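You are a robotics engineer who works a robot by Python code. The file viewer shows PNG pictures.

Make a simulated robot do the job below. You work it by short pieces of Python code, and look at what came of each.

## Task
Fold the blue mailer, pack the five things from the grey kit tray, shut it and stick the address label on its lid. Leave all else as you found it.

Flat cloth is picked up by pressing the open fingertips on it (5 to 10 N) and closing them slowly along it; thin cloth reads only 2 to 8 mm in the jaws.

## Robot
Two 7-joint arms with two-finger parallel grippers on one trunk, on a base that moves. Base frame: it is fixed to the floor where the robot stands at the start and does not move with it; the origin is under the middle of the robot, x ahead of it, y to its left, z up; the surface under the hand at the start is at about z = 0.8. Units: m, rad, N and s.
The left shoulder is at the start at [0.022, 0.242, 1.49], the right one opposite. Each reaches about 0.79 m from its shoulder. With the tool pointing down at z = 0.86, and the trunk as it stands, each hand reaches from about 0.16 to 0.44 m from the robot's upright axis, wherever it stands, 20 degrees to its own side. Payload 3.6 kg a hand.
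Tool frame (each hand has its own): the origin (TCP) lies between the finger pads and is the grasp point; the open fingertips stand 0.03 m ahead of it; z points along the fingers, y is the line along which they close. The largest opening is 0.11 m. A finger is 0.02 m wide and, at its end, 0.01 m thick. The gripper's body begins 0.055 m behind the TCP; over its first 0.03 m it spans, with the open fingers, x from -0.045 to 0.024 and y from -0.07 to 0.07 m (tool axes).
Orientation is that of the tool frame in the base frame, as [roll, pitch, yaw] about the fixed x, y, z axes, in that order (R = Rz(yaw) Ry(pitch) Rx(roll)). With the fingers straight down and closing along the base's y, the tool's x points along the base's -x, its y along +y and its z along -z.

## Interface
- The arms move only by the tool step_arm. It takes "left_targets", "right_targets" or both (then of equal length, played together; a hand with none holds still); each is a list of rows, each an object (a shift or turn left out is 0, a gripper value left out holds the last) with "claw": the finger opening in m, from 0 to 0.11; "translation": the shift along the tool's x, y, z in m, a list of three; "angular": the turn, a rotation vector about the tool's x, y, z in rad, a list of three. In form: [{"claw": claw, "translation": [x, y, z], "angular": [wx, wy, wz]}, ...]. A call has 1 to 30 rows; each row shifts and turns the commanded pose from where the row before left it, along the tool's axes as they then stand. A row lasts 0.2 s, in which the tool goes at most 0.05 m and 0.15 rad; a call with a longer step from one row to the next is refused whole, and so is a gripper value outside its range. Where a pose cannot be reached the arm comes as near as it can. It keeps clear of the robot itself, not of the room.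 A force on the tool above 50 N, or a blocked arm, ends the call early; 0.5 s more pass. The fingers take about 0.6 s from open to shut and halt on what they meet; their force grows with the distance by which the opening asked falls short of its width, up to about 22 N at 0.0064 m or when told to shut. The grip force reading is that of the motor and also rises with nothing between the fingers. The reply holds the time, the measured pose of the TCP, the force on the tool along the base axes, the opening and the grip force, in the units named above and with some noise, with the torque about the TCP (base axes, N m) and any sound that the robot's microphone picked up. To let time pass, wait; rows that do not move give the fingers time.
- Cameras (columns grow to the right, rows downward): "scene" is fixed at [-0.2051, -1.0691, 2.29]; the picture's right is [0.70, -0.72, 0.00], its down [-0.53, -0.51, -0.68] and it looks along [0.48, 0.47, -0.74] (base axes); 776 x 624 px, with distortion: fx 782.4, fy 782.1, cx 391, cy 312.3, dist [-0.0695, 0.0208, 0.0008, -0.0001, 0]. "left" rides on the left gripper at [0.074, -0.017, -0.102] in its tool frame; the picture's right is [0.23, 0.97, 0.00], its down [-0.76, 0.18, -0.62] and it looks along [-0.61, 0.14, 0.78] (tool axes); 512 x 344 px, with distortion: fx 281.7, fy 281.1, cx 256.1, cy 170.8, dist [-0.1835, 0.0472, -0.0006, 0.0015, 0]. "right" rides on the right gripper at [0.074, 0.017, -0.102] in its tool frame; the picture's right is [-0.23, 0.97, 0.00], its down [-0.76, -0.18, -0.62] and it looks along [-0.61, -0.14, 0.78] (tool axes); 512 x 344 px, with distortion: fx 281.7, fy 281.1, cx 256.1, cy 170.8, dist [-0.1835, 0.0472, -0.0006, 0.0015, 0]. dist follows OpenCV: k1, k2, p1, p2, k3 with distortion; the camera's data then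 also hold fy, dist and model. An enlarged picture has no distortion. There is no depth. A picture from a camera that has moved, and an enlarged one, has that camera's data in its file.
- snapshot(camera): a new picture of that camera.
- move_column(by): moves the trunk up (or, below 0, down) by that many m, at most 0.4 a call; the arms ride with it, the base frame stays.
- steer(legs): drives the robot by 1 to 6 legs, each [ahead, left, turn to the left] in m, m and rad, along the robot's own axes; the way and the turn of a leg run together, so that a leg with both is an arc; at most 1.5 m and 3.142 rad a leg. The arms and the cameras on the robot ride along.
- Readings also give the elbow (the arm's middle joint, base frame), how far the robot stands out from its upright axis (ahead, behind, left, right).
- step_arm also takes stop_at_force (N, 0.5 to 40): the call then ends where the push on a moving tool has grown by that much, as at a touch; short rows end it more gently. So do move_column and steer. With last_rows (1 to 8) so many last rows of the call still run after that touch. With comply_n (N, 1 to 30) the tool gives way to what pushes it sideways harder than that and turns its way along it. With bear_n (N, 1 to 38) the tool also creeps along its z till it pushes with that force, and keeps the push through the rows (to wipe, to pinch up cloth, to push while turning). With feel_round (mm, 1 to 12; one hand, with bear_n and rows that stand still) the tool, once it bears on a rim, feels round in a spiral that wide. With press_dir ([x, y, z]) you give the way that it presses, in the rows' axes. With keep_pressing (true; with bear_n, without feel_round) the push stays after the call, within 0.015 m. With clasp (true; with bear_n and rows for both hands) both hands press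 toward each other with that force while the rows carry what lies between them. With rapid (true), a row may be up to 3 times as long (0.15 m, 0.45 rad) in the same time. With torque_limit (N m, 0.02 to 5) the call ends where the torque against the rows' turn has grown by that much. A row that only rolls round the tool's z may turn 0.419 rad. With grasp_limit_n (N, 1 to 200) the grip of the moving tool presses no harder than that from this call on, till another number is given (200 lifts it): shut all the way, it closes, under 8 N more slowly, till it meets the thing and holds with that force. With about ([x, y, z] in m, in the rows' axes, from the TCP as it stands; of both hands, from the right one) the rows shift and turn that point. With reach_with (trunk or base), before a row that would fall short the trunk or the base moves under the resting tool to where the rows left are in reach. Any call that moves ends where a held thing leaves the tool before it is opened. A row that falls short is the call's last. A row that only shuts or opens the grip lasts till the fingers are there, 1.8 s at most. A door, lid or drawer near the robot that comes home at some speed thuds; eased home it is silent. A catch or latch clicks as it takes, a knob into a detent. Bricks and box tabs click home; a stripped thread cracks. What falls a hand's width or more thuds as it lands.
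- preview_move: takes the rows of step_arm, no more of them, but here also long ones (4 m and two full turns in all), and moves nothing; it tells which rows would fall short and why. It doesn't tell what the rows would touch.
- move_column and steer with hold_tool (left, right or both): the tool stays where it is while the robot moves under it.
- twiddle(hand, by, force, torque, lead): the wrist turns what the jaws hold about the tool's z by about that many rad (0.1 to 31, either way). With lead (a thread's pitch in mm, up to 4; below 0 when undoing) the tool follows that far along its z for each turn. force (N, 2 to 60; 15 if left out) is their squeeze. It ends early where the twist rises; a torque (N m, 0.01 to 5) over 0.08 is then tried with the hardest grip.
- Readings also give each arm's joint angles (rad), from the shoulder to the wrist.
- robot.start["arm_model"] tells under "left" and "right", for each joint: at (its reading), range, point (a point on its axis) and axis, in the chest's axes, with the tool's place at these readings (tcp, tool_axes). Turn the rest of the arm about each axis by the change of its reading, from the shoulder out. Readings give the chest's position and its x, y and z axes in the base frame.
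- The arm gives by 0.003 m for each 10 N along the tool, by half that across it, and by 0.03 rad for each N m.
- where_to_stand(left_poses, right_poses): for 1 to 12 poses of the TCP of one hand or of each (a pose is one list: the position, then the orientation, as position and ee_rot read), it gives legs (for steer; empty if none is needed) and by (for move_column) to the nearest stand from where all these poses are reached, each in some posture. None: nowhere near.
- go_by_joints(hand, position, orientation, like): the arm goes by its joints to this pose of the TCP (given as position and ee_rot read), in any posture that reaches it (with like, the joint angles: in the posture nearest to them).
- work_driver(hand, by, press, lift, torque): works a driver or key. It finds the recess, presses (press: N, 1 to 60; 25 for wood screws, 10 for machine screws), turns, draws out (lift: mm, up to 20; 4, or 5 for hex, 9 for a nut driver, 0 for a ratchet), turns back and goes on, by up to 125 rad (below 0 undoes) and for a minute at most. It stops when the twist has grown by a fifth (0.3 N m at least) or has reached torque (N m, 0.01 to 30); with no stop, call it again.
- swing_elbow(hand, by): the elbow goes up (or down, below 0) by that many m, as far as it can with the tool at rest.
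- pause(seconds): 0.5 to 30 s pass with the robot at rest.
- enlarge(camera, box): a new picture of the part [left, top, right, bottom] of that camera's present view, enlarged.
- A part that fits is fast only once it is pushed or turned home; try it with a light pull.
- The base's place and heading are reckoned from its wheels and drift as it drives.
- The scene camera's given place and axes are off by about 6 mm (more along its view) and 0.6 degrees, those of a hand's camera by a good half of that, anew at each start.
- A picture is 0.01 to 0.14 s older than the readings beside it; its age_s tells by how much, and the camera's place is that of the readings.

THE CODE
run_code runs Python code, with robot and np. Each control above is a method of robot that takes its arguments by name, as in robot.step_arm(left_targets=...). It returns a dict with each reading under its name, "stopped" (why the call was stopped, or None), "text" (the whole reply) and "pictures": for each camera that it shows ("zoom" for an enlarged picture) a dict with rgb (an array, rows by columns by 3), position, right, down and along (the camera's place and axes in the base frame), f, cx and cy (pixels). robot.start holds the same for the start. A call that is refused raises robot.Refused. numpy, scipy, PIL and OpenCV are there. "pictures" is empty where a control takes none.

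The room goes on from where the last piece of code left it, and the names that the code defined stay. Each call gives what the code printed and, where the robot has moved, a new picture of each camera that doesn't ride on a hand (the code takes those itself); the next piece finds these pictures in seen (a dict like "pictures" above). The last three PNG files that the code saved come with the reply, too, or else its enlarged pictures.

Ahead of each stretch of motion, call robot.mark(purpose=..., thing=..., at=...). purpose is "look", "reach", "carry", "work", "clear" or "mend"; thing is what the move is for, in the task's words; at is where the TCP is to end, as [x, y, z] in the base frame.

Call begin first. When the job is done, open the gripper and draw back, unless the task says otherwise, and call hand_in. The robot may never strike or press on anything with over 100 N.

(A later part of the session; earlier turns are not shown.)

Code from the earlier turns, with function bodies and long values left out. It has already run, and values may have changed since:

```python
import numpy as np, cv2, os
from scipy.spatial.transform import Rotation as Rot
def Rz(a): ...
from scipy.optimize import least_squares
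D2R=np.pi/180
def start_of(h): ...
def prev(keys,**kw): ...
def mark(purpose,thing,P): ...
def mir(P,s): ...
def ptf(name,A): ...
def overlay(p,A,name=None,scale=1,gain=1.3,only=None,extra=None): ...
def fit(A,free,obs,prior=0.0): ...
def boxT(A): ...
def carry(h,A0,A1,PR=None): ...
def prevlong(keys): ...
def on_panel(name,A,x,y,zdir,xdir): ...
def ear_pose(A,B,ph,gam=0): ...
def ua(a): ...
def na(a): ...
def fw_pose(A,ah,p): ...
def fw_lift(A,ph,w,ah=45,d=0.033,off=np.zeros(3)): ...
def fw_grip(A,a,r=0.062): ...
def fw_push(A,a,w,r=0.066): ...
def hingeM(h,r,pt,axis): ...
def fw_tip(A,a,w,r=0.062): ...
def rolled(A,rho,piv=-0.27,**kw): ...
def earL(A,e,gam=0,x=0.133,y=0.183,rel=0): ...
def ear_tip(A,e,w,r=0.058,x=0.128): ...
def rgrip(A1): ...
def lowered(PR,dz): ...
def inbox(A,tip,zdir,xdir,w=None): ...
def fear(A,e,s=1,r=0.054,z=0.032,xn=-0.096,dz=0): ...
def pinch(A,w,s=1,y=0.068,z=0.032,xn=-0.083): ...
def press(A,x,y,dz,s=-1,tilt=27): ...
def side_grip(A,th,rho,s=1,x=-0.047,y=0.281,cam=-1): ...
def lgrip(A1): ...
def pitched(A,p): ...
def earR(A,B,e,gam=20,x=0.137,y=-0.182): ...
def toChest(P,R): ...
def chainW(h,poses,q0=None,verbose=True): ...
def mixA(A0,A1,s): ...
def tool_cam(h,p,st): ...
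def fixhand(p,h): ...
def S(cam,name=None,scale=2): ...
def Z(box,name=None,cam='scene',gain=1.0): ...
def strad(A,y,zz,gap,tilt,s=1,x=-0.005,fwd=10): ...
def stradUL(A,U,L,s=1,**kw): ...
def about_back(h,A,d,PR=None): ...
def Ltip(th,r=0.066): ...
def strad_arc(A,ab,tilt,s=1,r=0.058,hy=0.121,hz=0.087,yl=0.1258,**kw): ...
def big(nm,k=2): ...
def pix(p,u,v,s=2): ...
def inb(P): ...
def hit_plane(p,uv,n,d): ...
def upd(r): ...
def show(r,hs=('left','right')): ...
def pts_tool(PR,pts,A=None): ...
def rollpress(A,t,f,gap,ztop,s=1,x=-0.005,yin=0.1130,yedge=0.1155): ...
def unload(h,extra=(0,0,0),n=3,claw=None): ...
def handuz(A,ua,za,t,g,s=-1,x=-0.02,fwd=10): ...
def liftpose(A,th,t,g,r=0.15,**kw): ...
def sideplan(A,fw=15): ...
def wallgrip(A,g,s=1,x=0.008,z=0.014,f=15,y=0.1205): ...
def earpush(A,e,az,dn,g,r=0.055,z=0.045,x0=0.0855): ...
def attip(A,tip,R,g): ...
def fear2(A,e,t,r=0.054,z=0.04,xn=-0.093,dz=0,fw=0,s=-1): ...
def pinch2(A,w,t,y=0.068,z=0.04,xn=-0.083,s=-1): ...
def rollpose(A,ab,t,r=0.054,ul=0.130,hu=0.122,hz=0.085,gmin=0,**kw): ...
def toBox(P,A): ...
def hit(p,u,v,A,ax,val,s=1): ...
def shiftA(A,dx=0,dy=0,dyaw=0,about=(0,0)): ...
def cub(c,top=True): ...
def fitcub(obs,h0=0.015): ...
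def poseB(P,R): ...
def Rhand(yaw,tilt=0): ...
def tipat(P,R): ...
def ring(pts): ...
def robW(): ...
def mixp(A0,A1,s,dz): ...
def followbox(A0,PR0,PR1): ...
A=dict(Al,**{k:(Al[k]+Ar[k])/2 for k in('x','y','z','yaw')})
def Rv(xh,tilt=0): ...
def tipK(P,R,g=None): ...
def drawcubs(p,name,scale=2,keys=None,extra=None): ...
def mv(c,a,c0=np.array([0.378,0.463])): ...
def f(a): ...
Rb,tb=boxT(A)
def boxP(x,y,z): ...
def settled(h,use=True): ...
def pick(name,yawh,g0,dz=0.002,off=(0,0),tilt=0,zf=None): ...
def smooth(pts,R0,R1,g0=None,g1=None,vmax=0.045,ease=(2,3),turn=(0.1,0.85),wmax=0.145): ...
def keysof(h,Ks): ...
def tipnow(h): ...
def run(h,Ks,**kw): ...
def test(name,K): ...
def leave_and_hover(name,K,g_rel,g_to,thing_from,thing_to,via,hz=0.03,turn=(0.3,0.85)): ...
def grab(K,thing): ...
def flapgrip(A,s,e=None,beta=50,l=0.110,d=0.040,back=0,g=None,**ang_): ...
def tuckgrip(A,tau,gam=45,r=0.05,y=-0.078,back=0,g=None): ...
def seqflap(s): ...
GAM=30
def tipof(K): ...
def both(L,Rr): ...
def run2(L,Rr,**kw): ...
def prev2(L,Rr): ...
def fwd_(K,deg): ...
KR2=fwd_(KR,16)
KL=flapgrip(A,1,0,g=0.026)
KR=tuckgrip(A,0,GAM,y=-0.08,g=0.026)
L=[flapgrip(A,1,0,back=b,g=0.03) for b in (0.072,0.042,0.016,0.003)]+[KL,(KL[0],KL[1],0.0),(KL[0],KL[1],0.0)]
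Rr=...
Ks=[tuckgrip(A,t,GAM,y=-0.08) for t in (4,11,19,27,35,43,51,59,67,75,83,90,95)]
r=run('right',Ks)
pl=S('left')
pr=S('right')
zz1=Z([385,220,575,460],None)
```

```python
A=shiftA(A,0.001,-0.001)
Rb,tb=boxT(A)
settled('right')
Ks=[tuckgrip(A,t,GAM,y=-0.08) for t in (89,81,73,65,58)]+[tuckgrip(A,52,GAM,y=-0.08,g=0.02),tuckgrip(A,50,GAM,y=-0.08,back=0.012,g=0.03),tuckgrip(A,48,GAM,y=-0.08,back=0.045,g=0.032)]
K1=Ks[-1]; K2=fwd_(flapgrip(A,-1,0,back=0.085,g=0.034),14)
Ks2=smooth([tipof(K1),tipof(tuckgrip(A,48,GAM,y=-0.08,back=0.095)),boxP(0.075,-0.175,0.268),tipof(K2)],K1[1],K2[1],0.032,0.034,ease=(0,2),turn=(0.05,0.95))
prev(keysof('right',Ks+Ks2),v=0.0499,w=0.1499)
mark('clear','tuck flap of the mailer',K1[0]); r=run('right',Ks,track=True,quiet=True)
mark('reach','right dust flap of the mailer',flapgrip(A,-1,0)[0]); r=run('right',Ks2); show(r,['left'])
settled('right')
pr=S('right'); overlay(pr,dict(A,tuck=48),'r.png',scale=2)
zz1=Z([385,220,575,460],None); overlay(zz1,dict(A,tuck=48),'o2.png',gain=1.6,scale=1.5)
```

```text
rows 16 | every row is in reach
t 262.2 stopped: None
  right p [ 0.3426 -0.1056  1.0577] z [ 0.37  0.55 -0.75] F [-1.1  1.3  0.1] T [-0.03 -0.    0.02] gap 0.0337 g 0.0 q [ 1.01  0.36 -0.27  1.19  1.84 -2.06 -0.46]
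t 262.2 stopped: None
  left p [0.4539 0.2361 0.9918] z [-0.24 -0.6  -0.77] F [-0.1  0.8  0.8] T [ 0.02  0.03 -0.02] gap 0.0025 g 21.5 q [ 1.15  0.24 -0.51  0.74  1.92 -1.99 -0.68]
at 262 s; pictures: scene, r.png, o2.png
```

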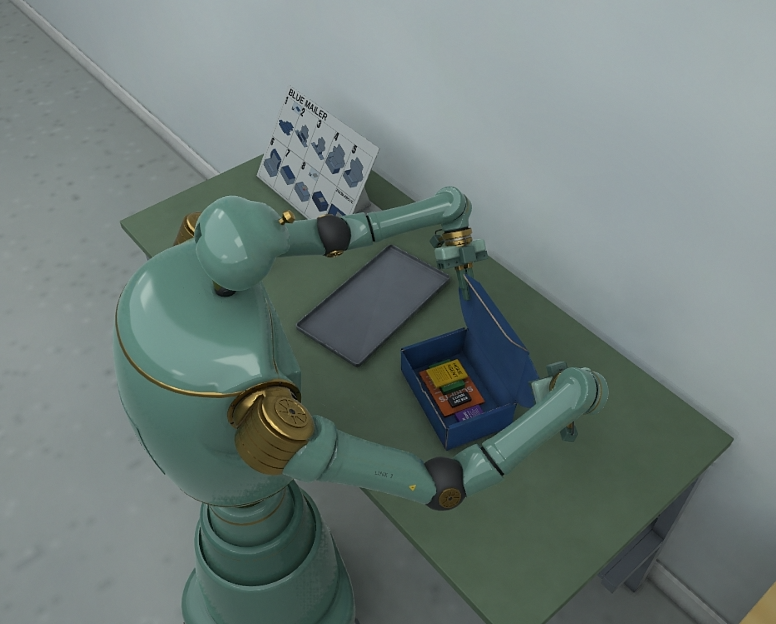

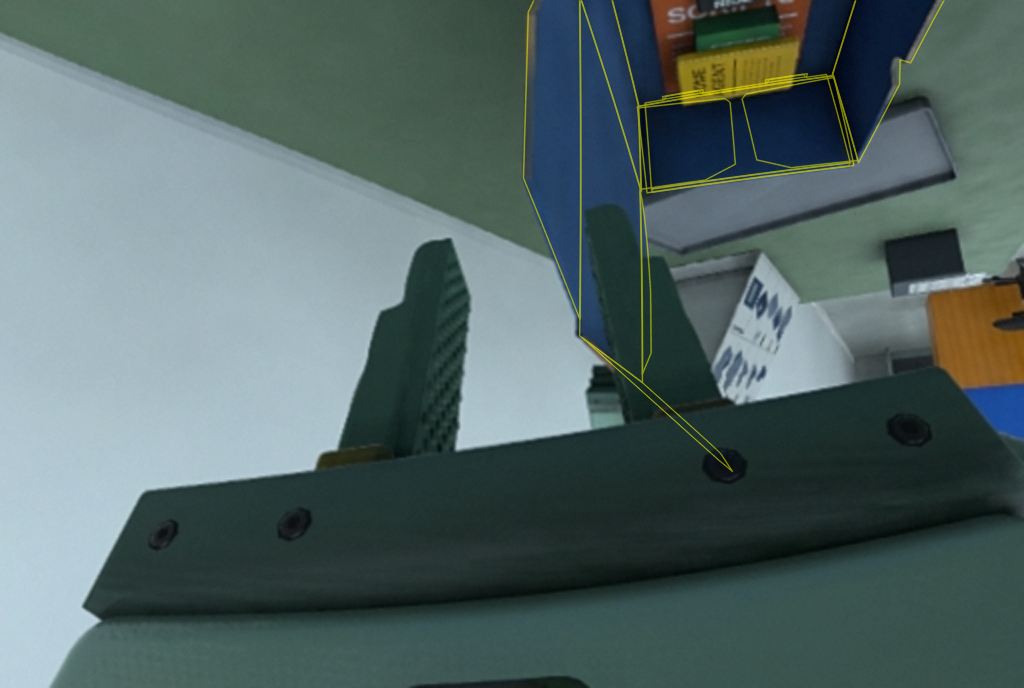

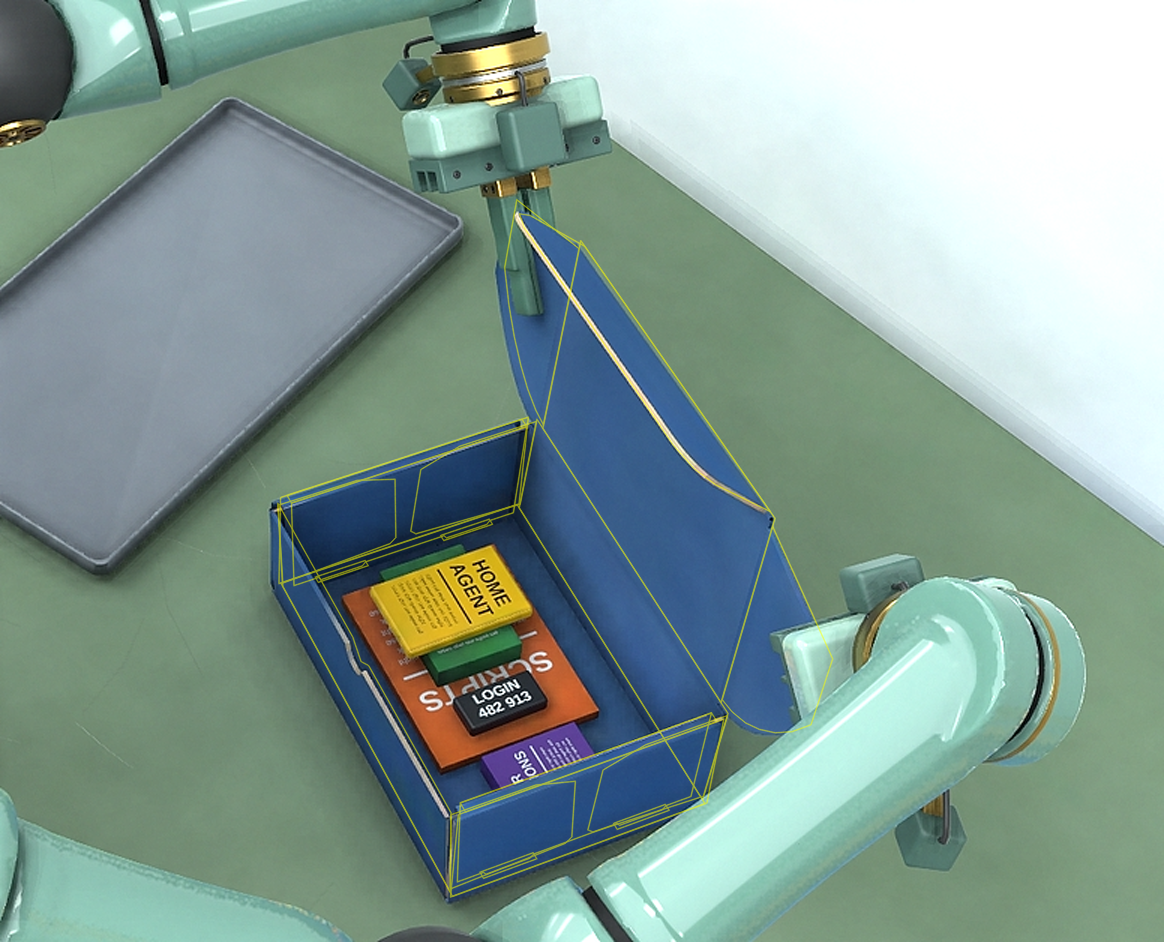

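```python
A.update(tuck=48)
KR=flapgrip(A,-1,0,g=0.026)
Rr=[fwd_(flapgrip(A,-1,0,back=b,g=0.034),f) for b,f in ((0.068,11),(0.04,6),(0.015,2),(0.003,0.01))]+[KR,(KR[0],KR[1],0.0),(KR[0],KR[1],0.0)]
prev(keysof('right',Rr),v=0.0499,w=0.1499)
mark('reach','right dust flap of the mailer',KR[0]); r=run('right',Rr); show(r,['left'])
GL=settled('left'); GR=settled('right'); Ag=dict(A)
def ride(n,G,A0,A1):
    R0,t0=ptf(n,A0); R1,t1=ptf(n,A1); return (R1@(R0.T@(G[0]-t0))+t1,R1@R0.T@G[1])
for n,G in (('dL',GL),('dR',GR)):
    R0,t0=ptf(n,A); print(n,np.round(R0.T@(G[0]-t0),4))
es=(4,11,19,27,35,43,51,59,67,75,83,90,95)
L=[ride('dL',GL,Ag,dict(Ag,dL=e)) for e in es]; Rr=[ride('dR',GR,Ag,dict(Ag,dR=e)) for e in es]
Af=dict(Ag,dL=95,dR=95)
ls=[(88.5,0),(91,1),(91,7),(91,14),(91,21),(91,28),(91,35),(91,41),(91,46),(91,49)]
L2=[ride('dL',GL,Ag,dict(Af,B=B_,lid=l_)) for B_,l_ in ls]; R2=[ride('dR',GR,Ag,dict(Af,B=B_,lid=l_)) for B_,l_ in ls]
prev2(L+L2,Rr+R2)
```

```text
rows 7 | every row is in reach
t 264.2 stopped: None
  right p [ 0.3642 -0.0575  0.994 ] z [ 0.14  0.63 -0.76] F [ 0.2 -1.2  0. ] T [-0.    0.04  0.  ] gap 0.0027 g 21.6 q [ 1.15  0.18 -0.35  0.71  1.8  -2.07 -0.67]
t 264.2 stopped: None
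  left p [0.4539 0.236  0.9918] z [-0.24 -0.6  -0.76] F [-0.6  0.3  0. ] T [-0.01 -0.02  0.02] gap 0.0025 g 22.1 q [ 1.15  0.24 -0.51  0.74  1.92 -1.99 -0.68]
dL [0.2712 0.1539 0.0009]
dR [ 0.2734 -0.154  -0.0001]
rows 23 | every row is in reach
at 264 s; pictures: scene
```

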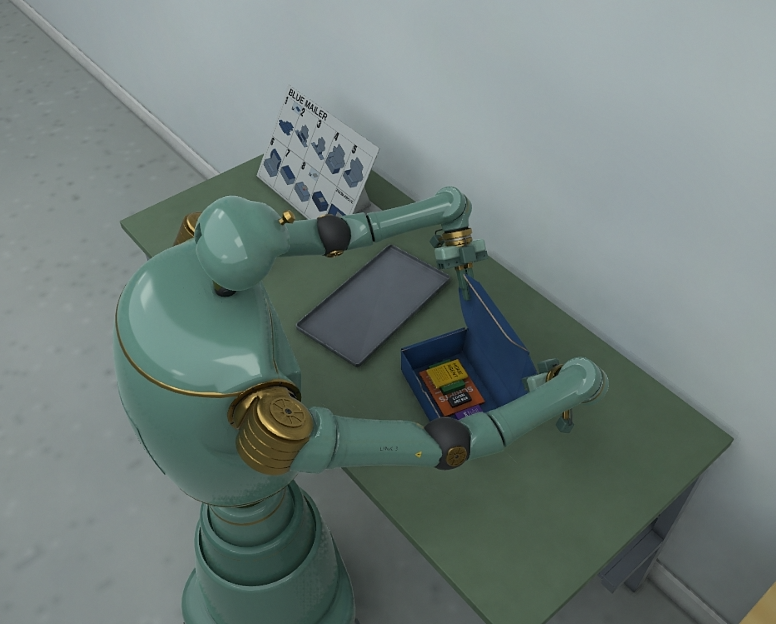

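```python
mark('work','dust flaps of the mailer',Rr[-1][0])
r=run2(L,Rr,track=True)
pl=S('left'); overlay(pl,Af,'l.png',scale=2)
pr=S('right'); overlay(pr,Af,'r.png',scale=2)
zz1=Z([385,220,575,460],None); overlay(zz1,Af,'o2.png',gain=1.6,scale=1.5)
```

```text
t 267.3 stopped: None
  left p [0.3991 0.2045 0.997 ] z [ 0.57 -0.12 -0.81] F [ 0.3  0.9 -0.9] T [-0.08  0.1  -0.03] gap 0.0025 g 21.6 q [ 0.76  0.14 -0.64  1.69  0.79 -2.06  1.41]
  right p [ 0.3382 -0.0016  0.9994] z [ 0.54 -0.23 -0.81] F [-0.8 -1.  -0.6] T [0.01 0.04 0.07] gap 0.0027 g 22.6 q [ 0.69  0.01 -0.48  1.67  0.64 -2.06  1.23]
at 267 s; pictures: scene, l.png, r.png, o2.png
```

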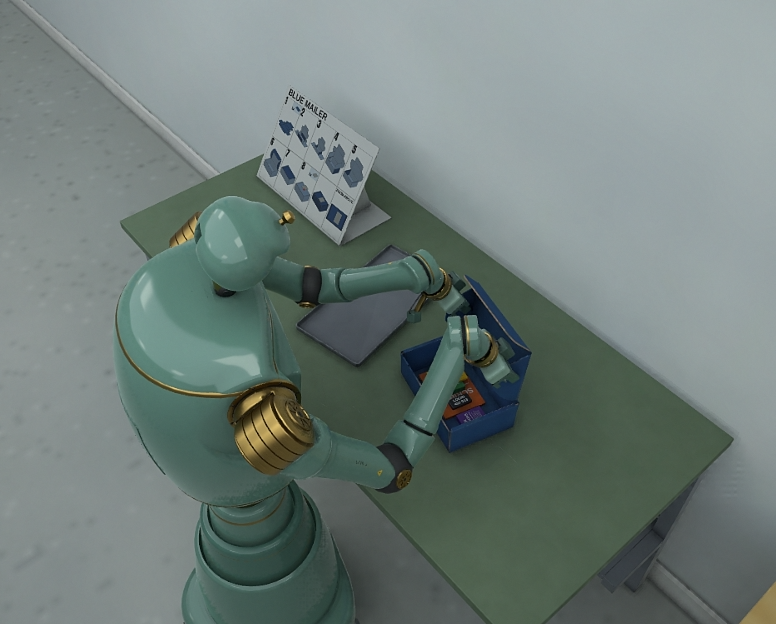

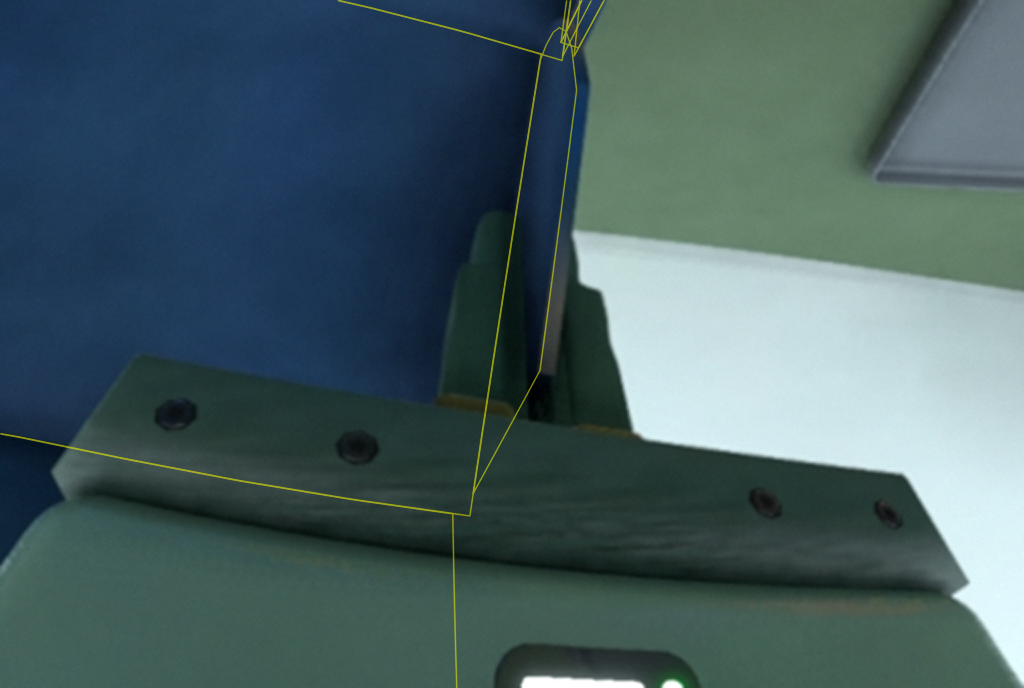

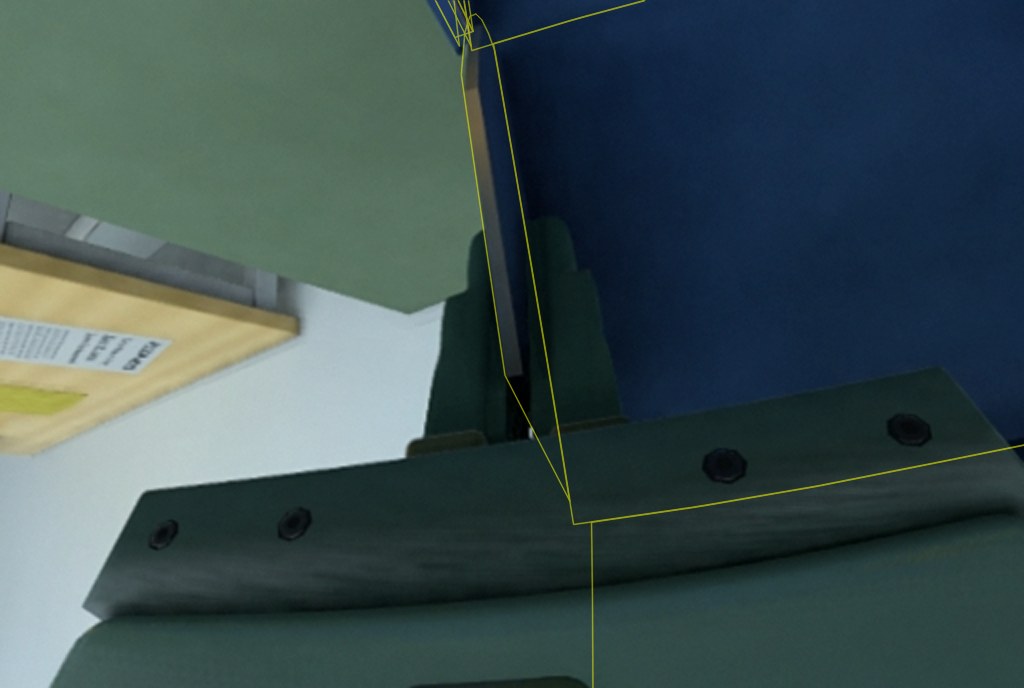

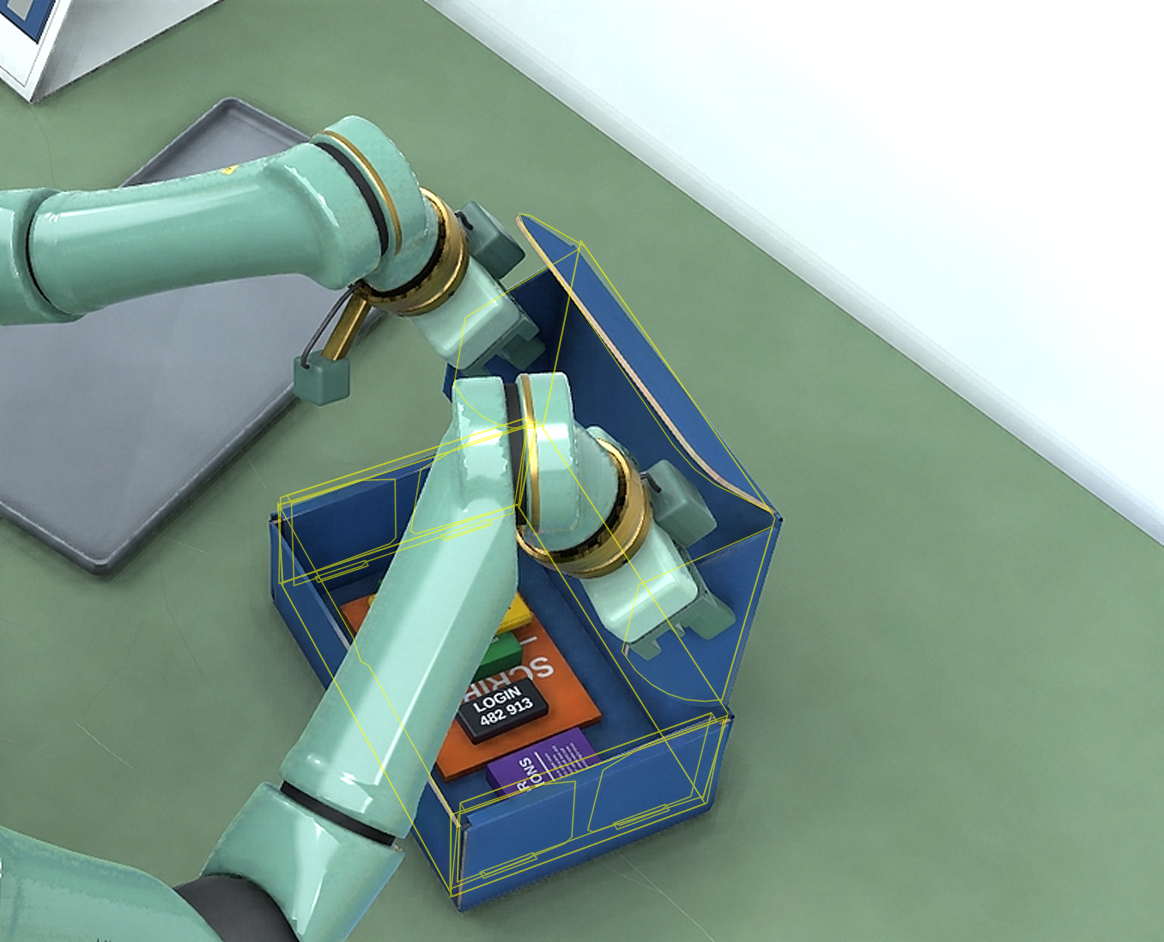

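```python
GL2=settled('left'); GR2=settled('right')
def f(a):
    B=dict(Af,x=a[0],y=a[1],yaw=a[2]); return np.r_[(ride('dL',GL,Ag,B)[0]-GL2[0])[:2],(ride('dR',GR,Ag,B)[0]-GR2[0])[:2]]*1000
s=least_squares(f,[Af['x'],Af['y'],Af['yaw']],x_scale=[1e-3,1e-3,1]); print(s.x,np.round(s.fun,1),Af['x'],Af['y'],Af['yaw'])
Af2=dict(Af,x=float(s.x[0]),y=float(s.x[1]),yaw=float(s.x[2]))
L2=[ride('dL',GL2,Af2,dict(Af2,B=B_,lid=l_)) for B_,l_ in ls]; R2=[ride('dR',GR2,Af2,dict(Af2,B=B_,lid=l_)) for B_,l_ in ls]
print('body low edge',pts_tool(L2[-1],[[0.024,0,-0.055],[0.074,-0.017,-0.102]],Af2))
prev2(L2,R2)
mark('work','lid of the mailer',R2[-1][0])
r=run2(L2,R2)
A=dict(Af2,B=91,lid=49); Rb,tb=boxT(A)
pl=S('left'); overlay(pl,A,'l.png',scale=2)
pr=S('right'); overlay(pr,A,'r.png',scale=2)
zz1=Z([365,250,555,480],None); overlay(zz1,A,'o2.png',gain=1.6,scale=1.5)
```

```text
[  0.3185   0.1167 -15.768 ] [-0.1 -0.2  0.1  0.2] 0.3181595703120783 0.1177490135878336 -17.2
body low edge [[-0.0865  0.1043  0.0978]
 [-0.1331  0.0831  0.049 ]]
rows 10 | every row is in reach
t 269.8 stopped: None
  left p [0.3198 0.228  0.9246] z [ 0.97 -0.23  0.  ] F [1.7 3.4 5.4] T [-0.13 -0.05 -0.05] gap 0.0025 g 22.3 q [ 0.42  0.41 -1.17  1.72 -0.75 -1.4   2.12]
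  right p [0.256  0.0218 0.9229] z [ 0.94 -0.34 -0.  ] F [-0.7 -5.8 -2.3] T [ 0.   -0.21 -0.17] gap 0.0027 g 22.2 q [ 0.28  0.36 -0.97  1.73 -0.91 -1.18  2.03]
at 270 s; pictures: scene, l.png, r.png, o2.png
```

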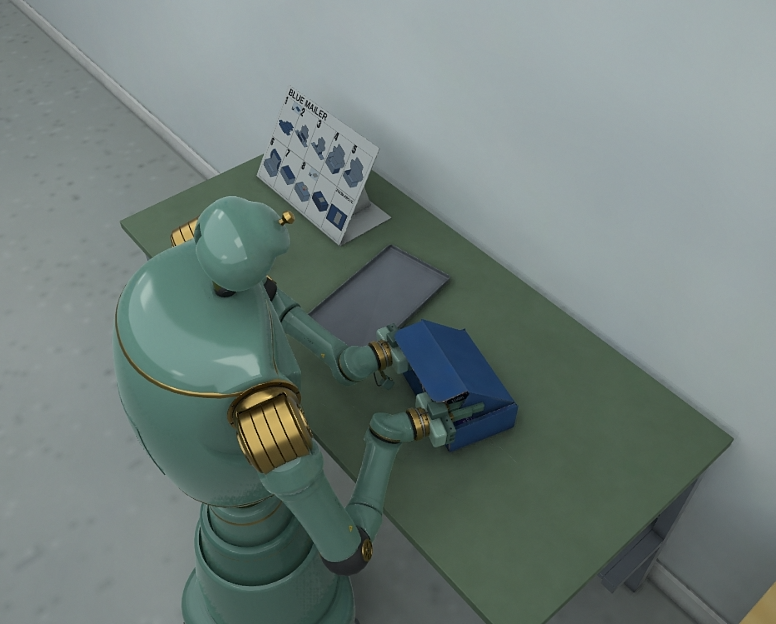

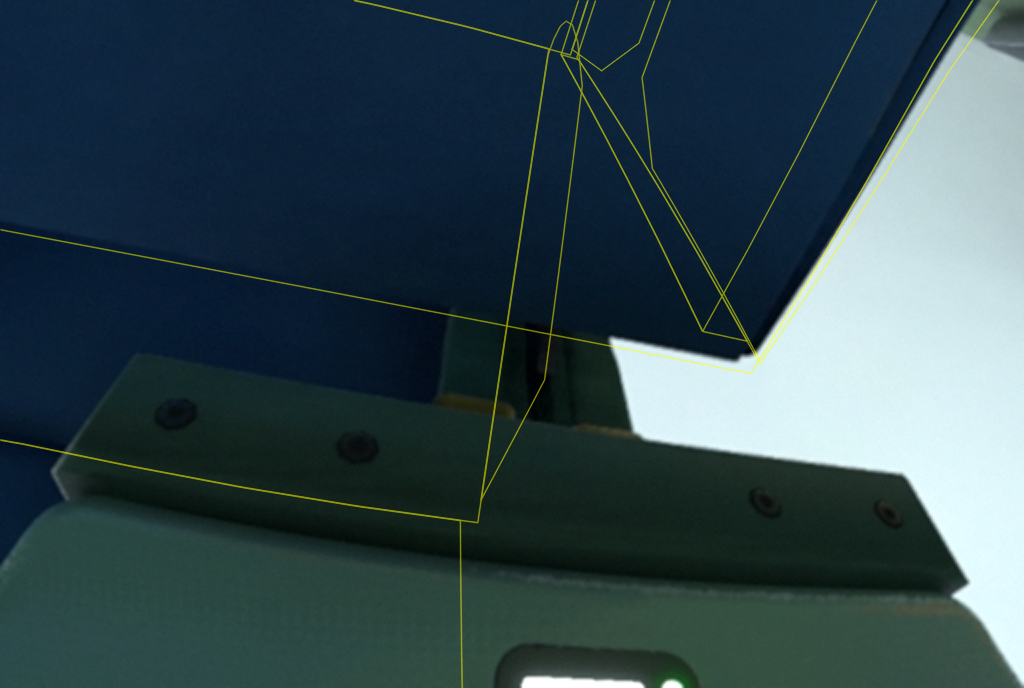

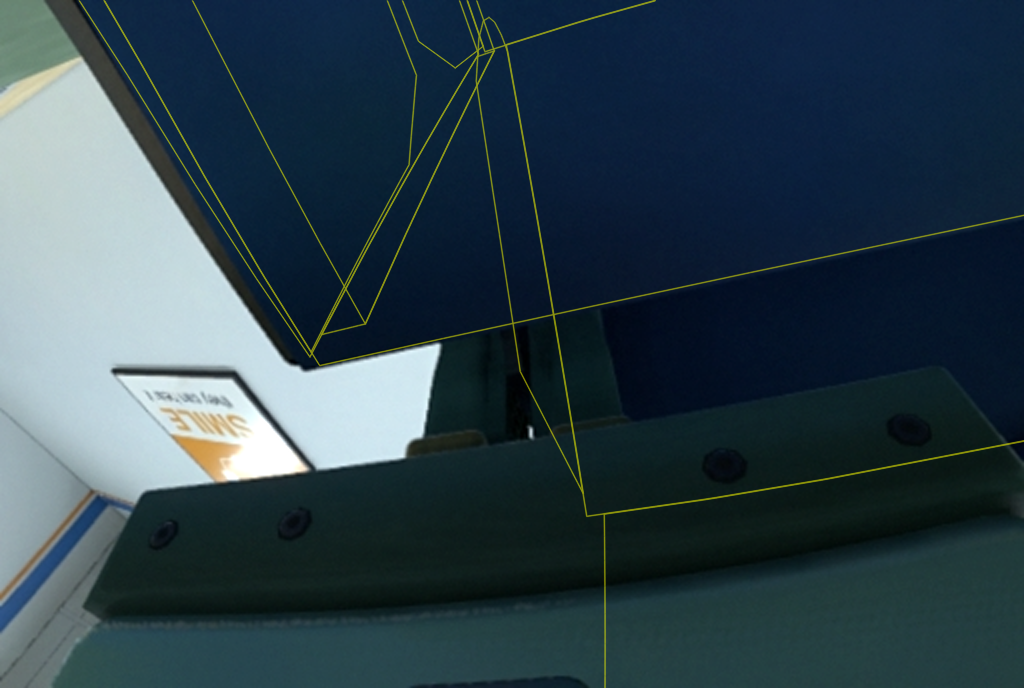

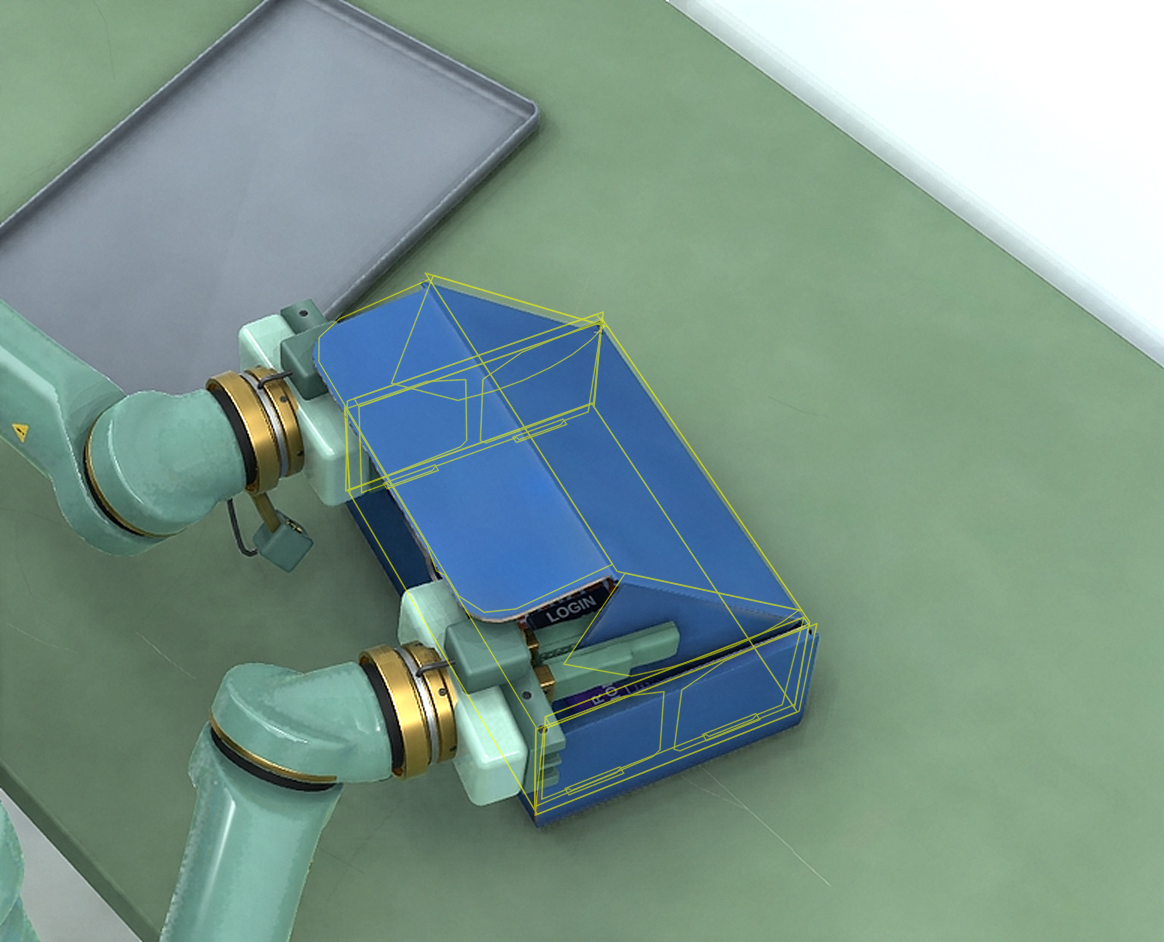

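```python
z3=Z([440,385,525,450],'z3.png',gain=1.7)
LEAN=22
def nut(A,phi,tau,rb=0.052,y=0.0,lean=None,gmin=0.058,gmax=0.1,up=0,g=None):
    a=(LEAN if lean is None else lean)*D2R; ph=phi*D2R; th=(tau-phi)*D2R
    H=np.array([0.0800,0.0812]); C=H+0.159*np.array([-np.cos(ph),np.sin(ph)])
    dt=np.array([-np.cos(th),-np.sin(th)]); nt=np.array([-np.sin(th),np.cos(th)])
    b=C+rb*dt+(0.0012+0.009*max(0,np.sin(a-th)))*nt
    c=np.array([np.cos(a),np.sin(a)]); nl=np.array([np.sin(ph),np.cos(ph)])
    if g is None: g=float(np.clip((0.0012-(b-H)@nl)/(c@nl),gmin,gmax))
    m=b+g/2*c
    return inbox(A,[m[0],y,m[1]+up],[np.sin(a),0,-np.cos(a)],[0,-1,0],g)
P,R=settled('right'); settled('left')
T=tipnow('right'); print(toBox(T,A))
K0=(P,R,0.018); K1=(P-0.02*R[:,2]+Rb@[0,-0.002,0],R,0.024)
R1=Rz(12*D2R)@R
K2=tipK(T+Rb@[-0.048,-0.005,0],Rz(7*D2R)@R,0.026); K3=tipK(T+Rb@[-0.076,-0.014,0.002],Rz(15*D2R)@R,0.026)
Kt=nut(A,40,48,up=0.012)
Ks=[K0,K1,K2,K3]
Ks2=smooth([tipof(K3),boxP(-0.098,-0.165,0.135),boxP(-0.085,-0.16,0.225),boxP(-0.065,-0.03,0.232),tipof(Kt)],K3[1],Kt[1],0.026,Kt[2],ease=(0,2),turn=(0.02,0.85))
print(len(Ks2),Kt[2],toBox(tipof(Kt),A)); prev(keysof('right',Ks+Ks2),v=0.0499,w=0.1499); o=chainW('right',(Ks+Ks2)[1::3])
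for K in Ks2: 
    g=K[2]/2; print(pts_tool(K,[[0,g,0.03],[0,-g,0.03],[0.074,0.017,-0.102]],A).round(3).tolist())
```

```text
[-0.0032 -0.1127  0.1213]
17 0.058 [-0.0669  0.      0.2024]
rows 21 | every row is in reach
right err 0.000 0.00 q [ 0.24  0.39 -0.98  1.78 -0.92 -1.2   2.02] elbow [-0.17 -0.08  0.96] wrist [0.06 0.09 0.92]
right err 0.000 0.00 q [ 0.18  0.79 -1.06  2.07 -0.94 -0.99  2.03] elbow [-0.23 -0.18  1.02] wrist [-0.02  0.01  0.94]
right err 0.000 0.00 q [ 0.47  1.09 -1.18  2.36 -0.29 -0.96  1.45] elbow [-0.21 -0.25  1.1 ] wrist [-0.02 -0.03  1.04]
right err 0.000 0.00 q [ 0.94  1.08 -1.26  2.48  0.63 -1.23  0.89] elbow [-0.15 -0.26  1.15] wrist [ 0.02 -0.03  1.15]
right err 0.000 0.00 q [ 1.29  0.77 -1.36  2.34  1.25 -1.68  0.75] elbow [-0.04 -0.23  1.17] wrist [0.09 0.03 1.2 ]
right err 0.000 0.00 q [ 1.52  0.42 -1.49  2.04  1.69 -1.96  0.66] elbow [ 0.05 -0.16  1.21] wrist [0.16 0.11 1.23]
right err 0.000 0.00 q [ 1.5   0.27 -1.54  1.9   1.68 -1.98  0.66] elbow [ 0.07 -0.12  1.2 ] wrist [0.17 0.15 1.21]
[[-0.09, -0.129, 0.128], [-0.084, -0.156, 0.128], [-0.223, -0.155, 0.062]]
[[-0.098, -0.142, 0.135], [-0.089, -0.171, 0.138], [-0.232, -0.185, 0.081]]
[[-0.101, -0.148, 0.15], [-0.089, -0.178, 0.155], [-0.234, -0.206, 0.109]]
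[[-0.1, -0.148, 0.166], [-0.086, -0.178, 0.175], [-0.231, -0.219, 0.14]]
[[-0.1, -0.147, 0.182], [-0.081, -0.177, 0.194], [-0.226, -0.23, 0.172]]
[[-0.098, -0.142, 0.197], [-0.076, -0.171, 0.212], [-0.219, -0.234, 0.205]]
[[-0.097, -0.132, 0.209], [-0.071, -0.16, 0.227], [-0.21, -0.23, 0.234]]
[[-0.096, -0.117, 0.215], [-0.065, -0.142, 0.235], [-0.2, -0.219, 0.258]]
[[-0.095, -0.101, 0.217], [-0.06, -0.123, 0.239], [-0.189, -0.204, 0.277]]
[[-0.095, -0.086, 0.217], [-0.055, -0.104, 0.24], [-0.177, -0.187, 0.295]]
[[-0.094, -0.07, 0.217], [-0.05, -0.084, 0.241], [-0.164, -0.167, 0.311]]
[[-0.094, -0.055, 0.219], [-0.045, -0.063, 0.242], [-0.151, -0.144, 0.327]]
[[-0.093, -0.04, 0.218], [-0.041, -0.043, 0.241], [-0.138, -0.12, 0.34]]
[[-0.093, -0.025, 0.213], [-0.039, -0.025, 0.235], [-0.131, -0.099, 0.34]]
[[-0.093, -0.011, 0.202], [-0.039, -0.011, 0.224], [-0.131, -0.085, 0.329]]
[[-0.094, -0.003, 0.194], [-0.04, -0.003, 0.216], [-0.132, -0.077, 0.321]]
[[-0.094, -0.0, 0.192], [-0.04, 0.0, 0.213], [-0.132, -0.074, 0.318]]
at 270 s; pictures: scene, z3.png
```

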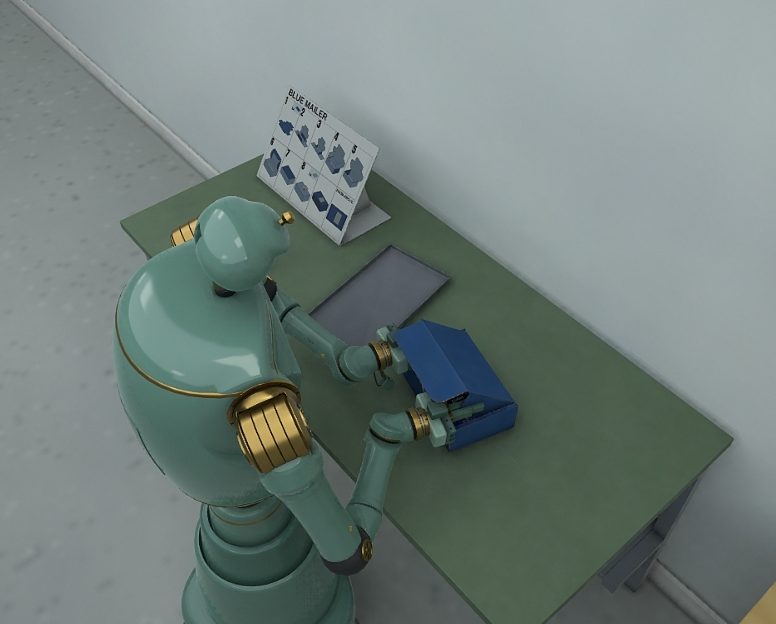

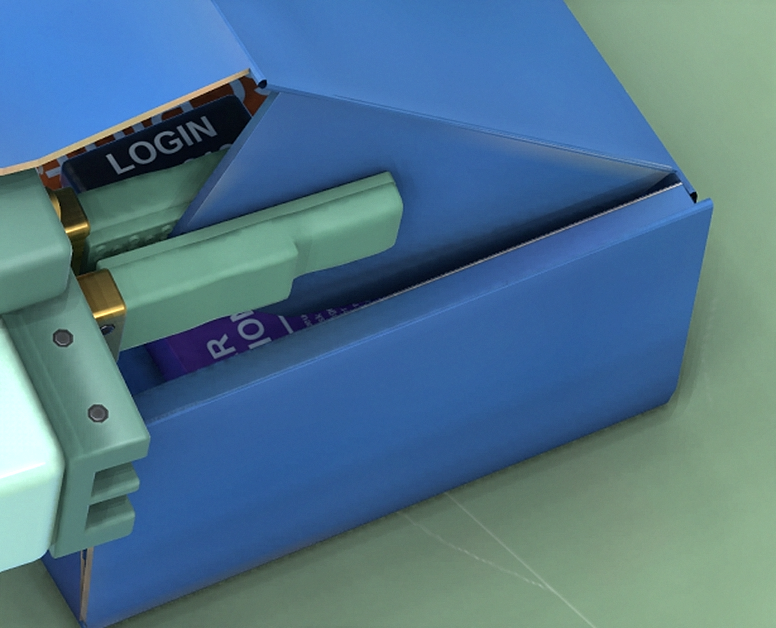

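```python
Ks2=smooth([tipof(K3),boxP(-0.092,-0.168,0.135),boxP(-0.045,-0.172,0.222),boxP(-0.06,-0.03,0.23),tipof(Kt)],K3[1],Kt[1],0.026,Kt[2],ease=(0,2),turn=(0.02,0.85))
prev(keysof('right',Ks+Ks2),v=0.0499,w=0.1499); print([round(float(q[3]),2) for q,_,_ in chainW('right',Ks+Ks2,verbose=False)])
mark('clear','right dust flap of the mailer',K3[0]); r=run('right',Ks,track=True,quiet=True)
if not r['stopped'] and 'out of reach' not in r['text']:
    mark('reach','tuck flap of the mailer',Kt[0]); r=run('right',Ks2)
show(r,['left'])
print(settled('right')[0]-Kt[0])
A.update(dR=89)
pr=S('right'); overlay(pr,A,'r.png',scale=2)
zz1=Z([365,250,555,480],None); overlay(zz1,A,'o2.png',gain=1.6,scale=1.5)
```

```text
rows 21 | every row is in reach
[1.73, 1.78, 1.89, 1.98, 2.06, 2.16, 2.25, 2.31, 2.35, 2.37, 2.36, 2.35, 2.31, 2.26, 2.19, 2.11, 2.01, 1.94, 1.92, 1.9, 1.89]
t 275.8 stopped: None
  right p [0.2443 0.1413 1.0326] z [ 0.36 -0.1  -0.93] F [-0.2 -0.5  0. ] T [0.02 0.   0.02] gap 0.0577 g 0.1 q [ 1.54  0.25 -1.59  1.88  1.69 -1.92  0.65]
t 275.8 stopped: None
  left p [0.3191 0.2273 0.9236] z [ 0.97 -0.24  0.01] F [-0.4  1.   4.4] T [-0.06 -0.31 -0.04] gap 0.0025 g 21.8 q [ 0.42  0.41 -1.18  1.72 -0.76 -1.4   2.12]
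[ 0.0013  0.0022 -0.0009]
at 276 s; pictures: scene, r.png, o2.png
```

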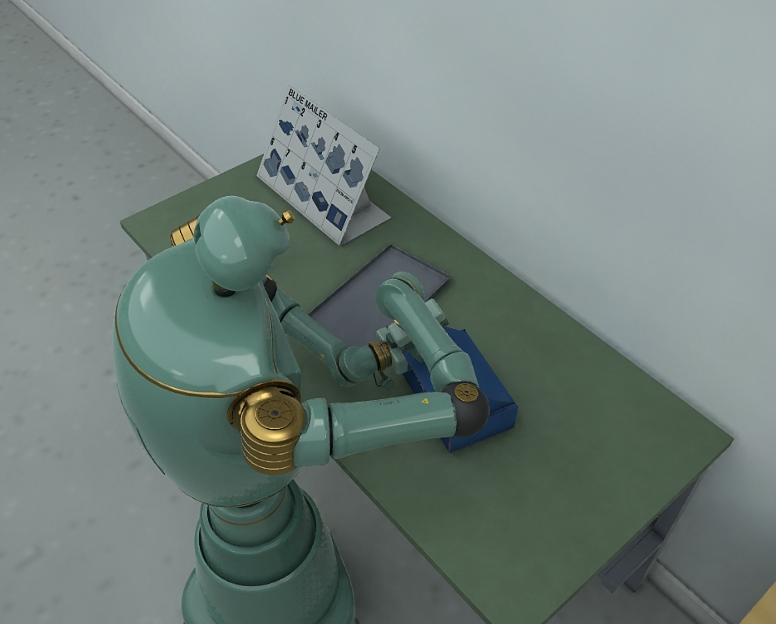

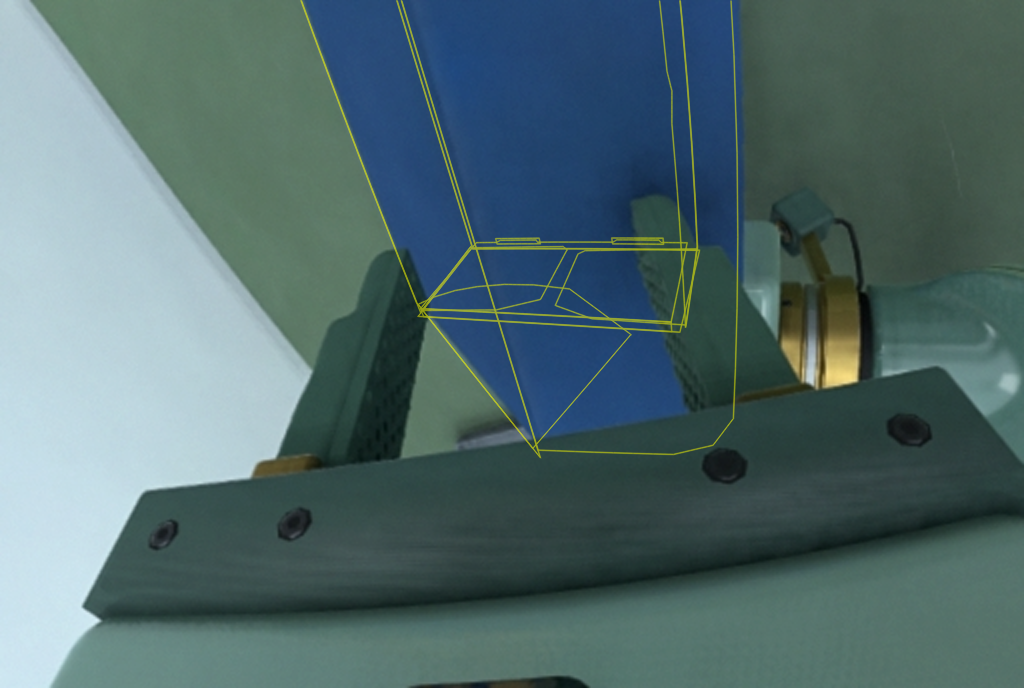

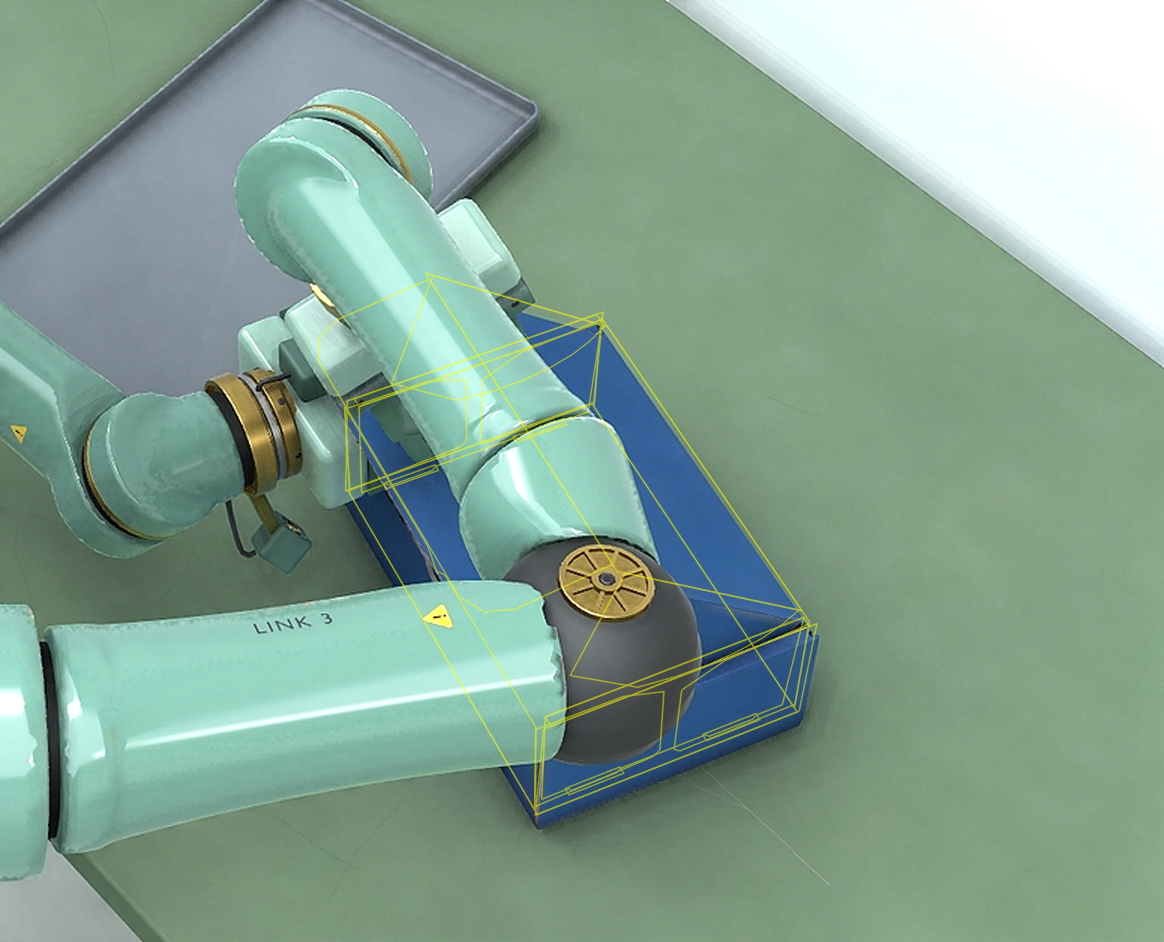

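```python
P,R=settled('left'); T=tipnow('left'); print(toBox(T,A))
K0=(P,R,0.018); K1=(P-0.02*R[:,2]+Rb@[0,0.002,0],R,0.024)
K2=tipK(T+Rb@[-0.048,0.005,0],Rz(-7*D2R)@R,0.026); K3=tipK(T+Rb@[-0.076,0.014,0.002],Rz(-15*D2R)@R,0.026)
def wallpress(A,back=0,t=28,g=0.05,dy=0):
    t*=D2R; d=np.array([0,-np.sin(t),-np.cos(t)])
    return inbox(A,np.array([0.005,0.1245+dy,0.0823])+[0,0,back],d,[0,1,0],g)
Kw=wallpress(A,0.012,dy=0.002)
Ks=[K0,K1,K2,K3]
Ks2=smooth([tipof(K3),boxP(-0.092,0.17,0.132),boxP(-0.02,0.175,0.128),tipof(Kw)],K3[1],Kw[1],0.026,0.05,ease=(0,2),turn=(0.02,0.92))
prev(keysof('left',Ks+Ks2),v=0.0499,w=0.1499); o=chainW('left',(Ks+Ks2)[3::4])
def hull(K,h):
    g=K[2]/2 if len(K)>2 else 0.02; sy=-1 if h=='left' else 1
    pts=[[sx*0.01,s2*(g+t),z] for sx in(-1,1) for s2 in(-1,1) for t,z in((0,0.03),(0.01,0.03),(0.016,0.0),(0.016,-0.05))]
    pts+=[[sx*0.024,y,z] for sx in(-1,1) for y in np.linspace(-0.072,0.072,5) for z in(-0.055,-0.1)]+[[-0.045,y,z] for y in(-0.02,0.02) for z in(-0.055,-0.1)]
    pts+=[[0.074+a,sy*0.017+b,-0.102+c] for a in(-0.017,0.017) for b in(-0.017,0.017) for c in(-0.017,0.017)]
    return pts
for K in Ks2:
    V=pts_tool(K,hull(K,'left'),A); m=(V[:,0]>-0.125)&(V[:,2]<0.2); print(round(V[m,1].min(),3),round(V[:,2].min(),3),end=' | ')
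```

```text
[-0.001   0.107   0.1227]
rows 19 | every row is in reach
left err 0.000 0.00 q [ 0.36  0.7  -1.32  1.98 -0.9  -1.28  2.2 ] elbow [0.07 0.64 1.01] wrist [0.08 0.36 0.92]
left err 0.000 0.00 q [ 0.66  1.12 -1.46  2.19 -0.65 -0.74  1.84] elbow [0.11 0.72 1.12] wrist [0.15 0.46 1.  ]
left err 0.000 0.00 q [ 1.72  1.   -2.32  2.   -0.1  -0.17  1.35] elbow [0.2  0.67 1.24] wrist [0.27 0.45 1.06]
left err 0.000 0.00 q [ 1.92  0.52 -2.54  1.57 -0.56  0.48  1.64] elbow [0.25 0.54 1.3 ] wrist [0.37 0.37 1.1 ]
0.109 0.04 | 0.12 0.05 | 0.131 0.061 | 0.141 0.073 | 0.147 0.085 | 0.149 0.097 | 0.15 0.109 | 0.15 0.114 | 0.147 0.111 | 0.143 0.107 | 0.138 0.103 | 0.132 0.099 | 0.125 0.095 | 0.12 0.091 | 0.118 0.09 |
at 276 s; pictures: scene
```

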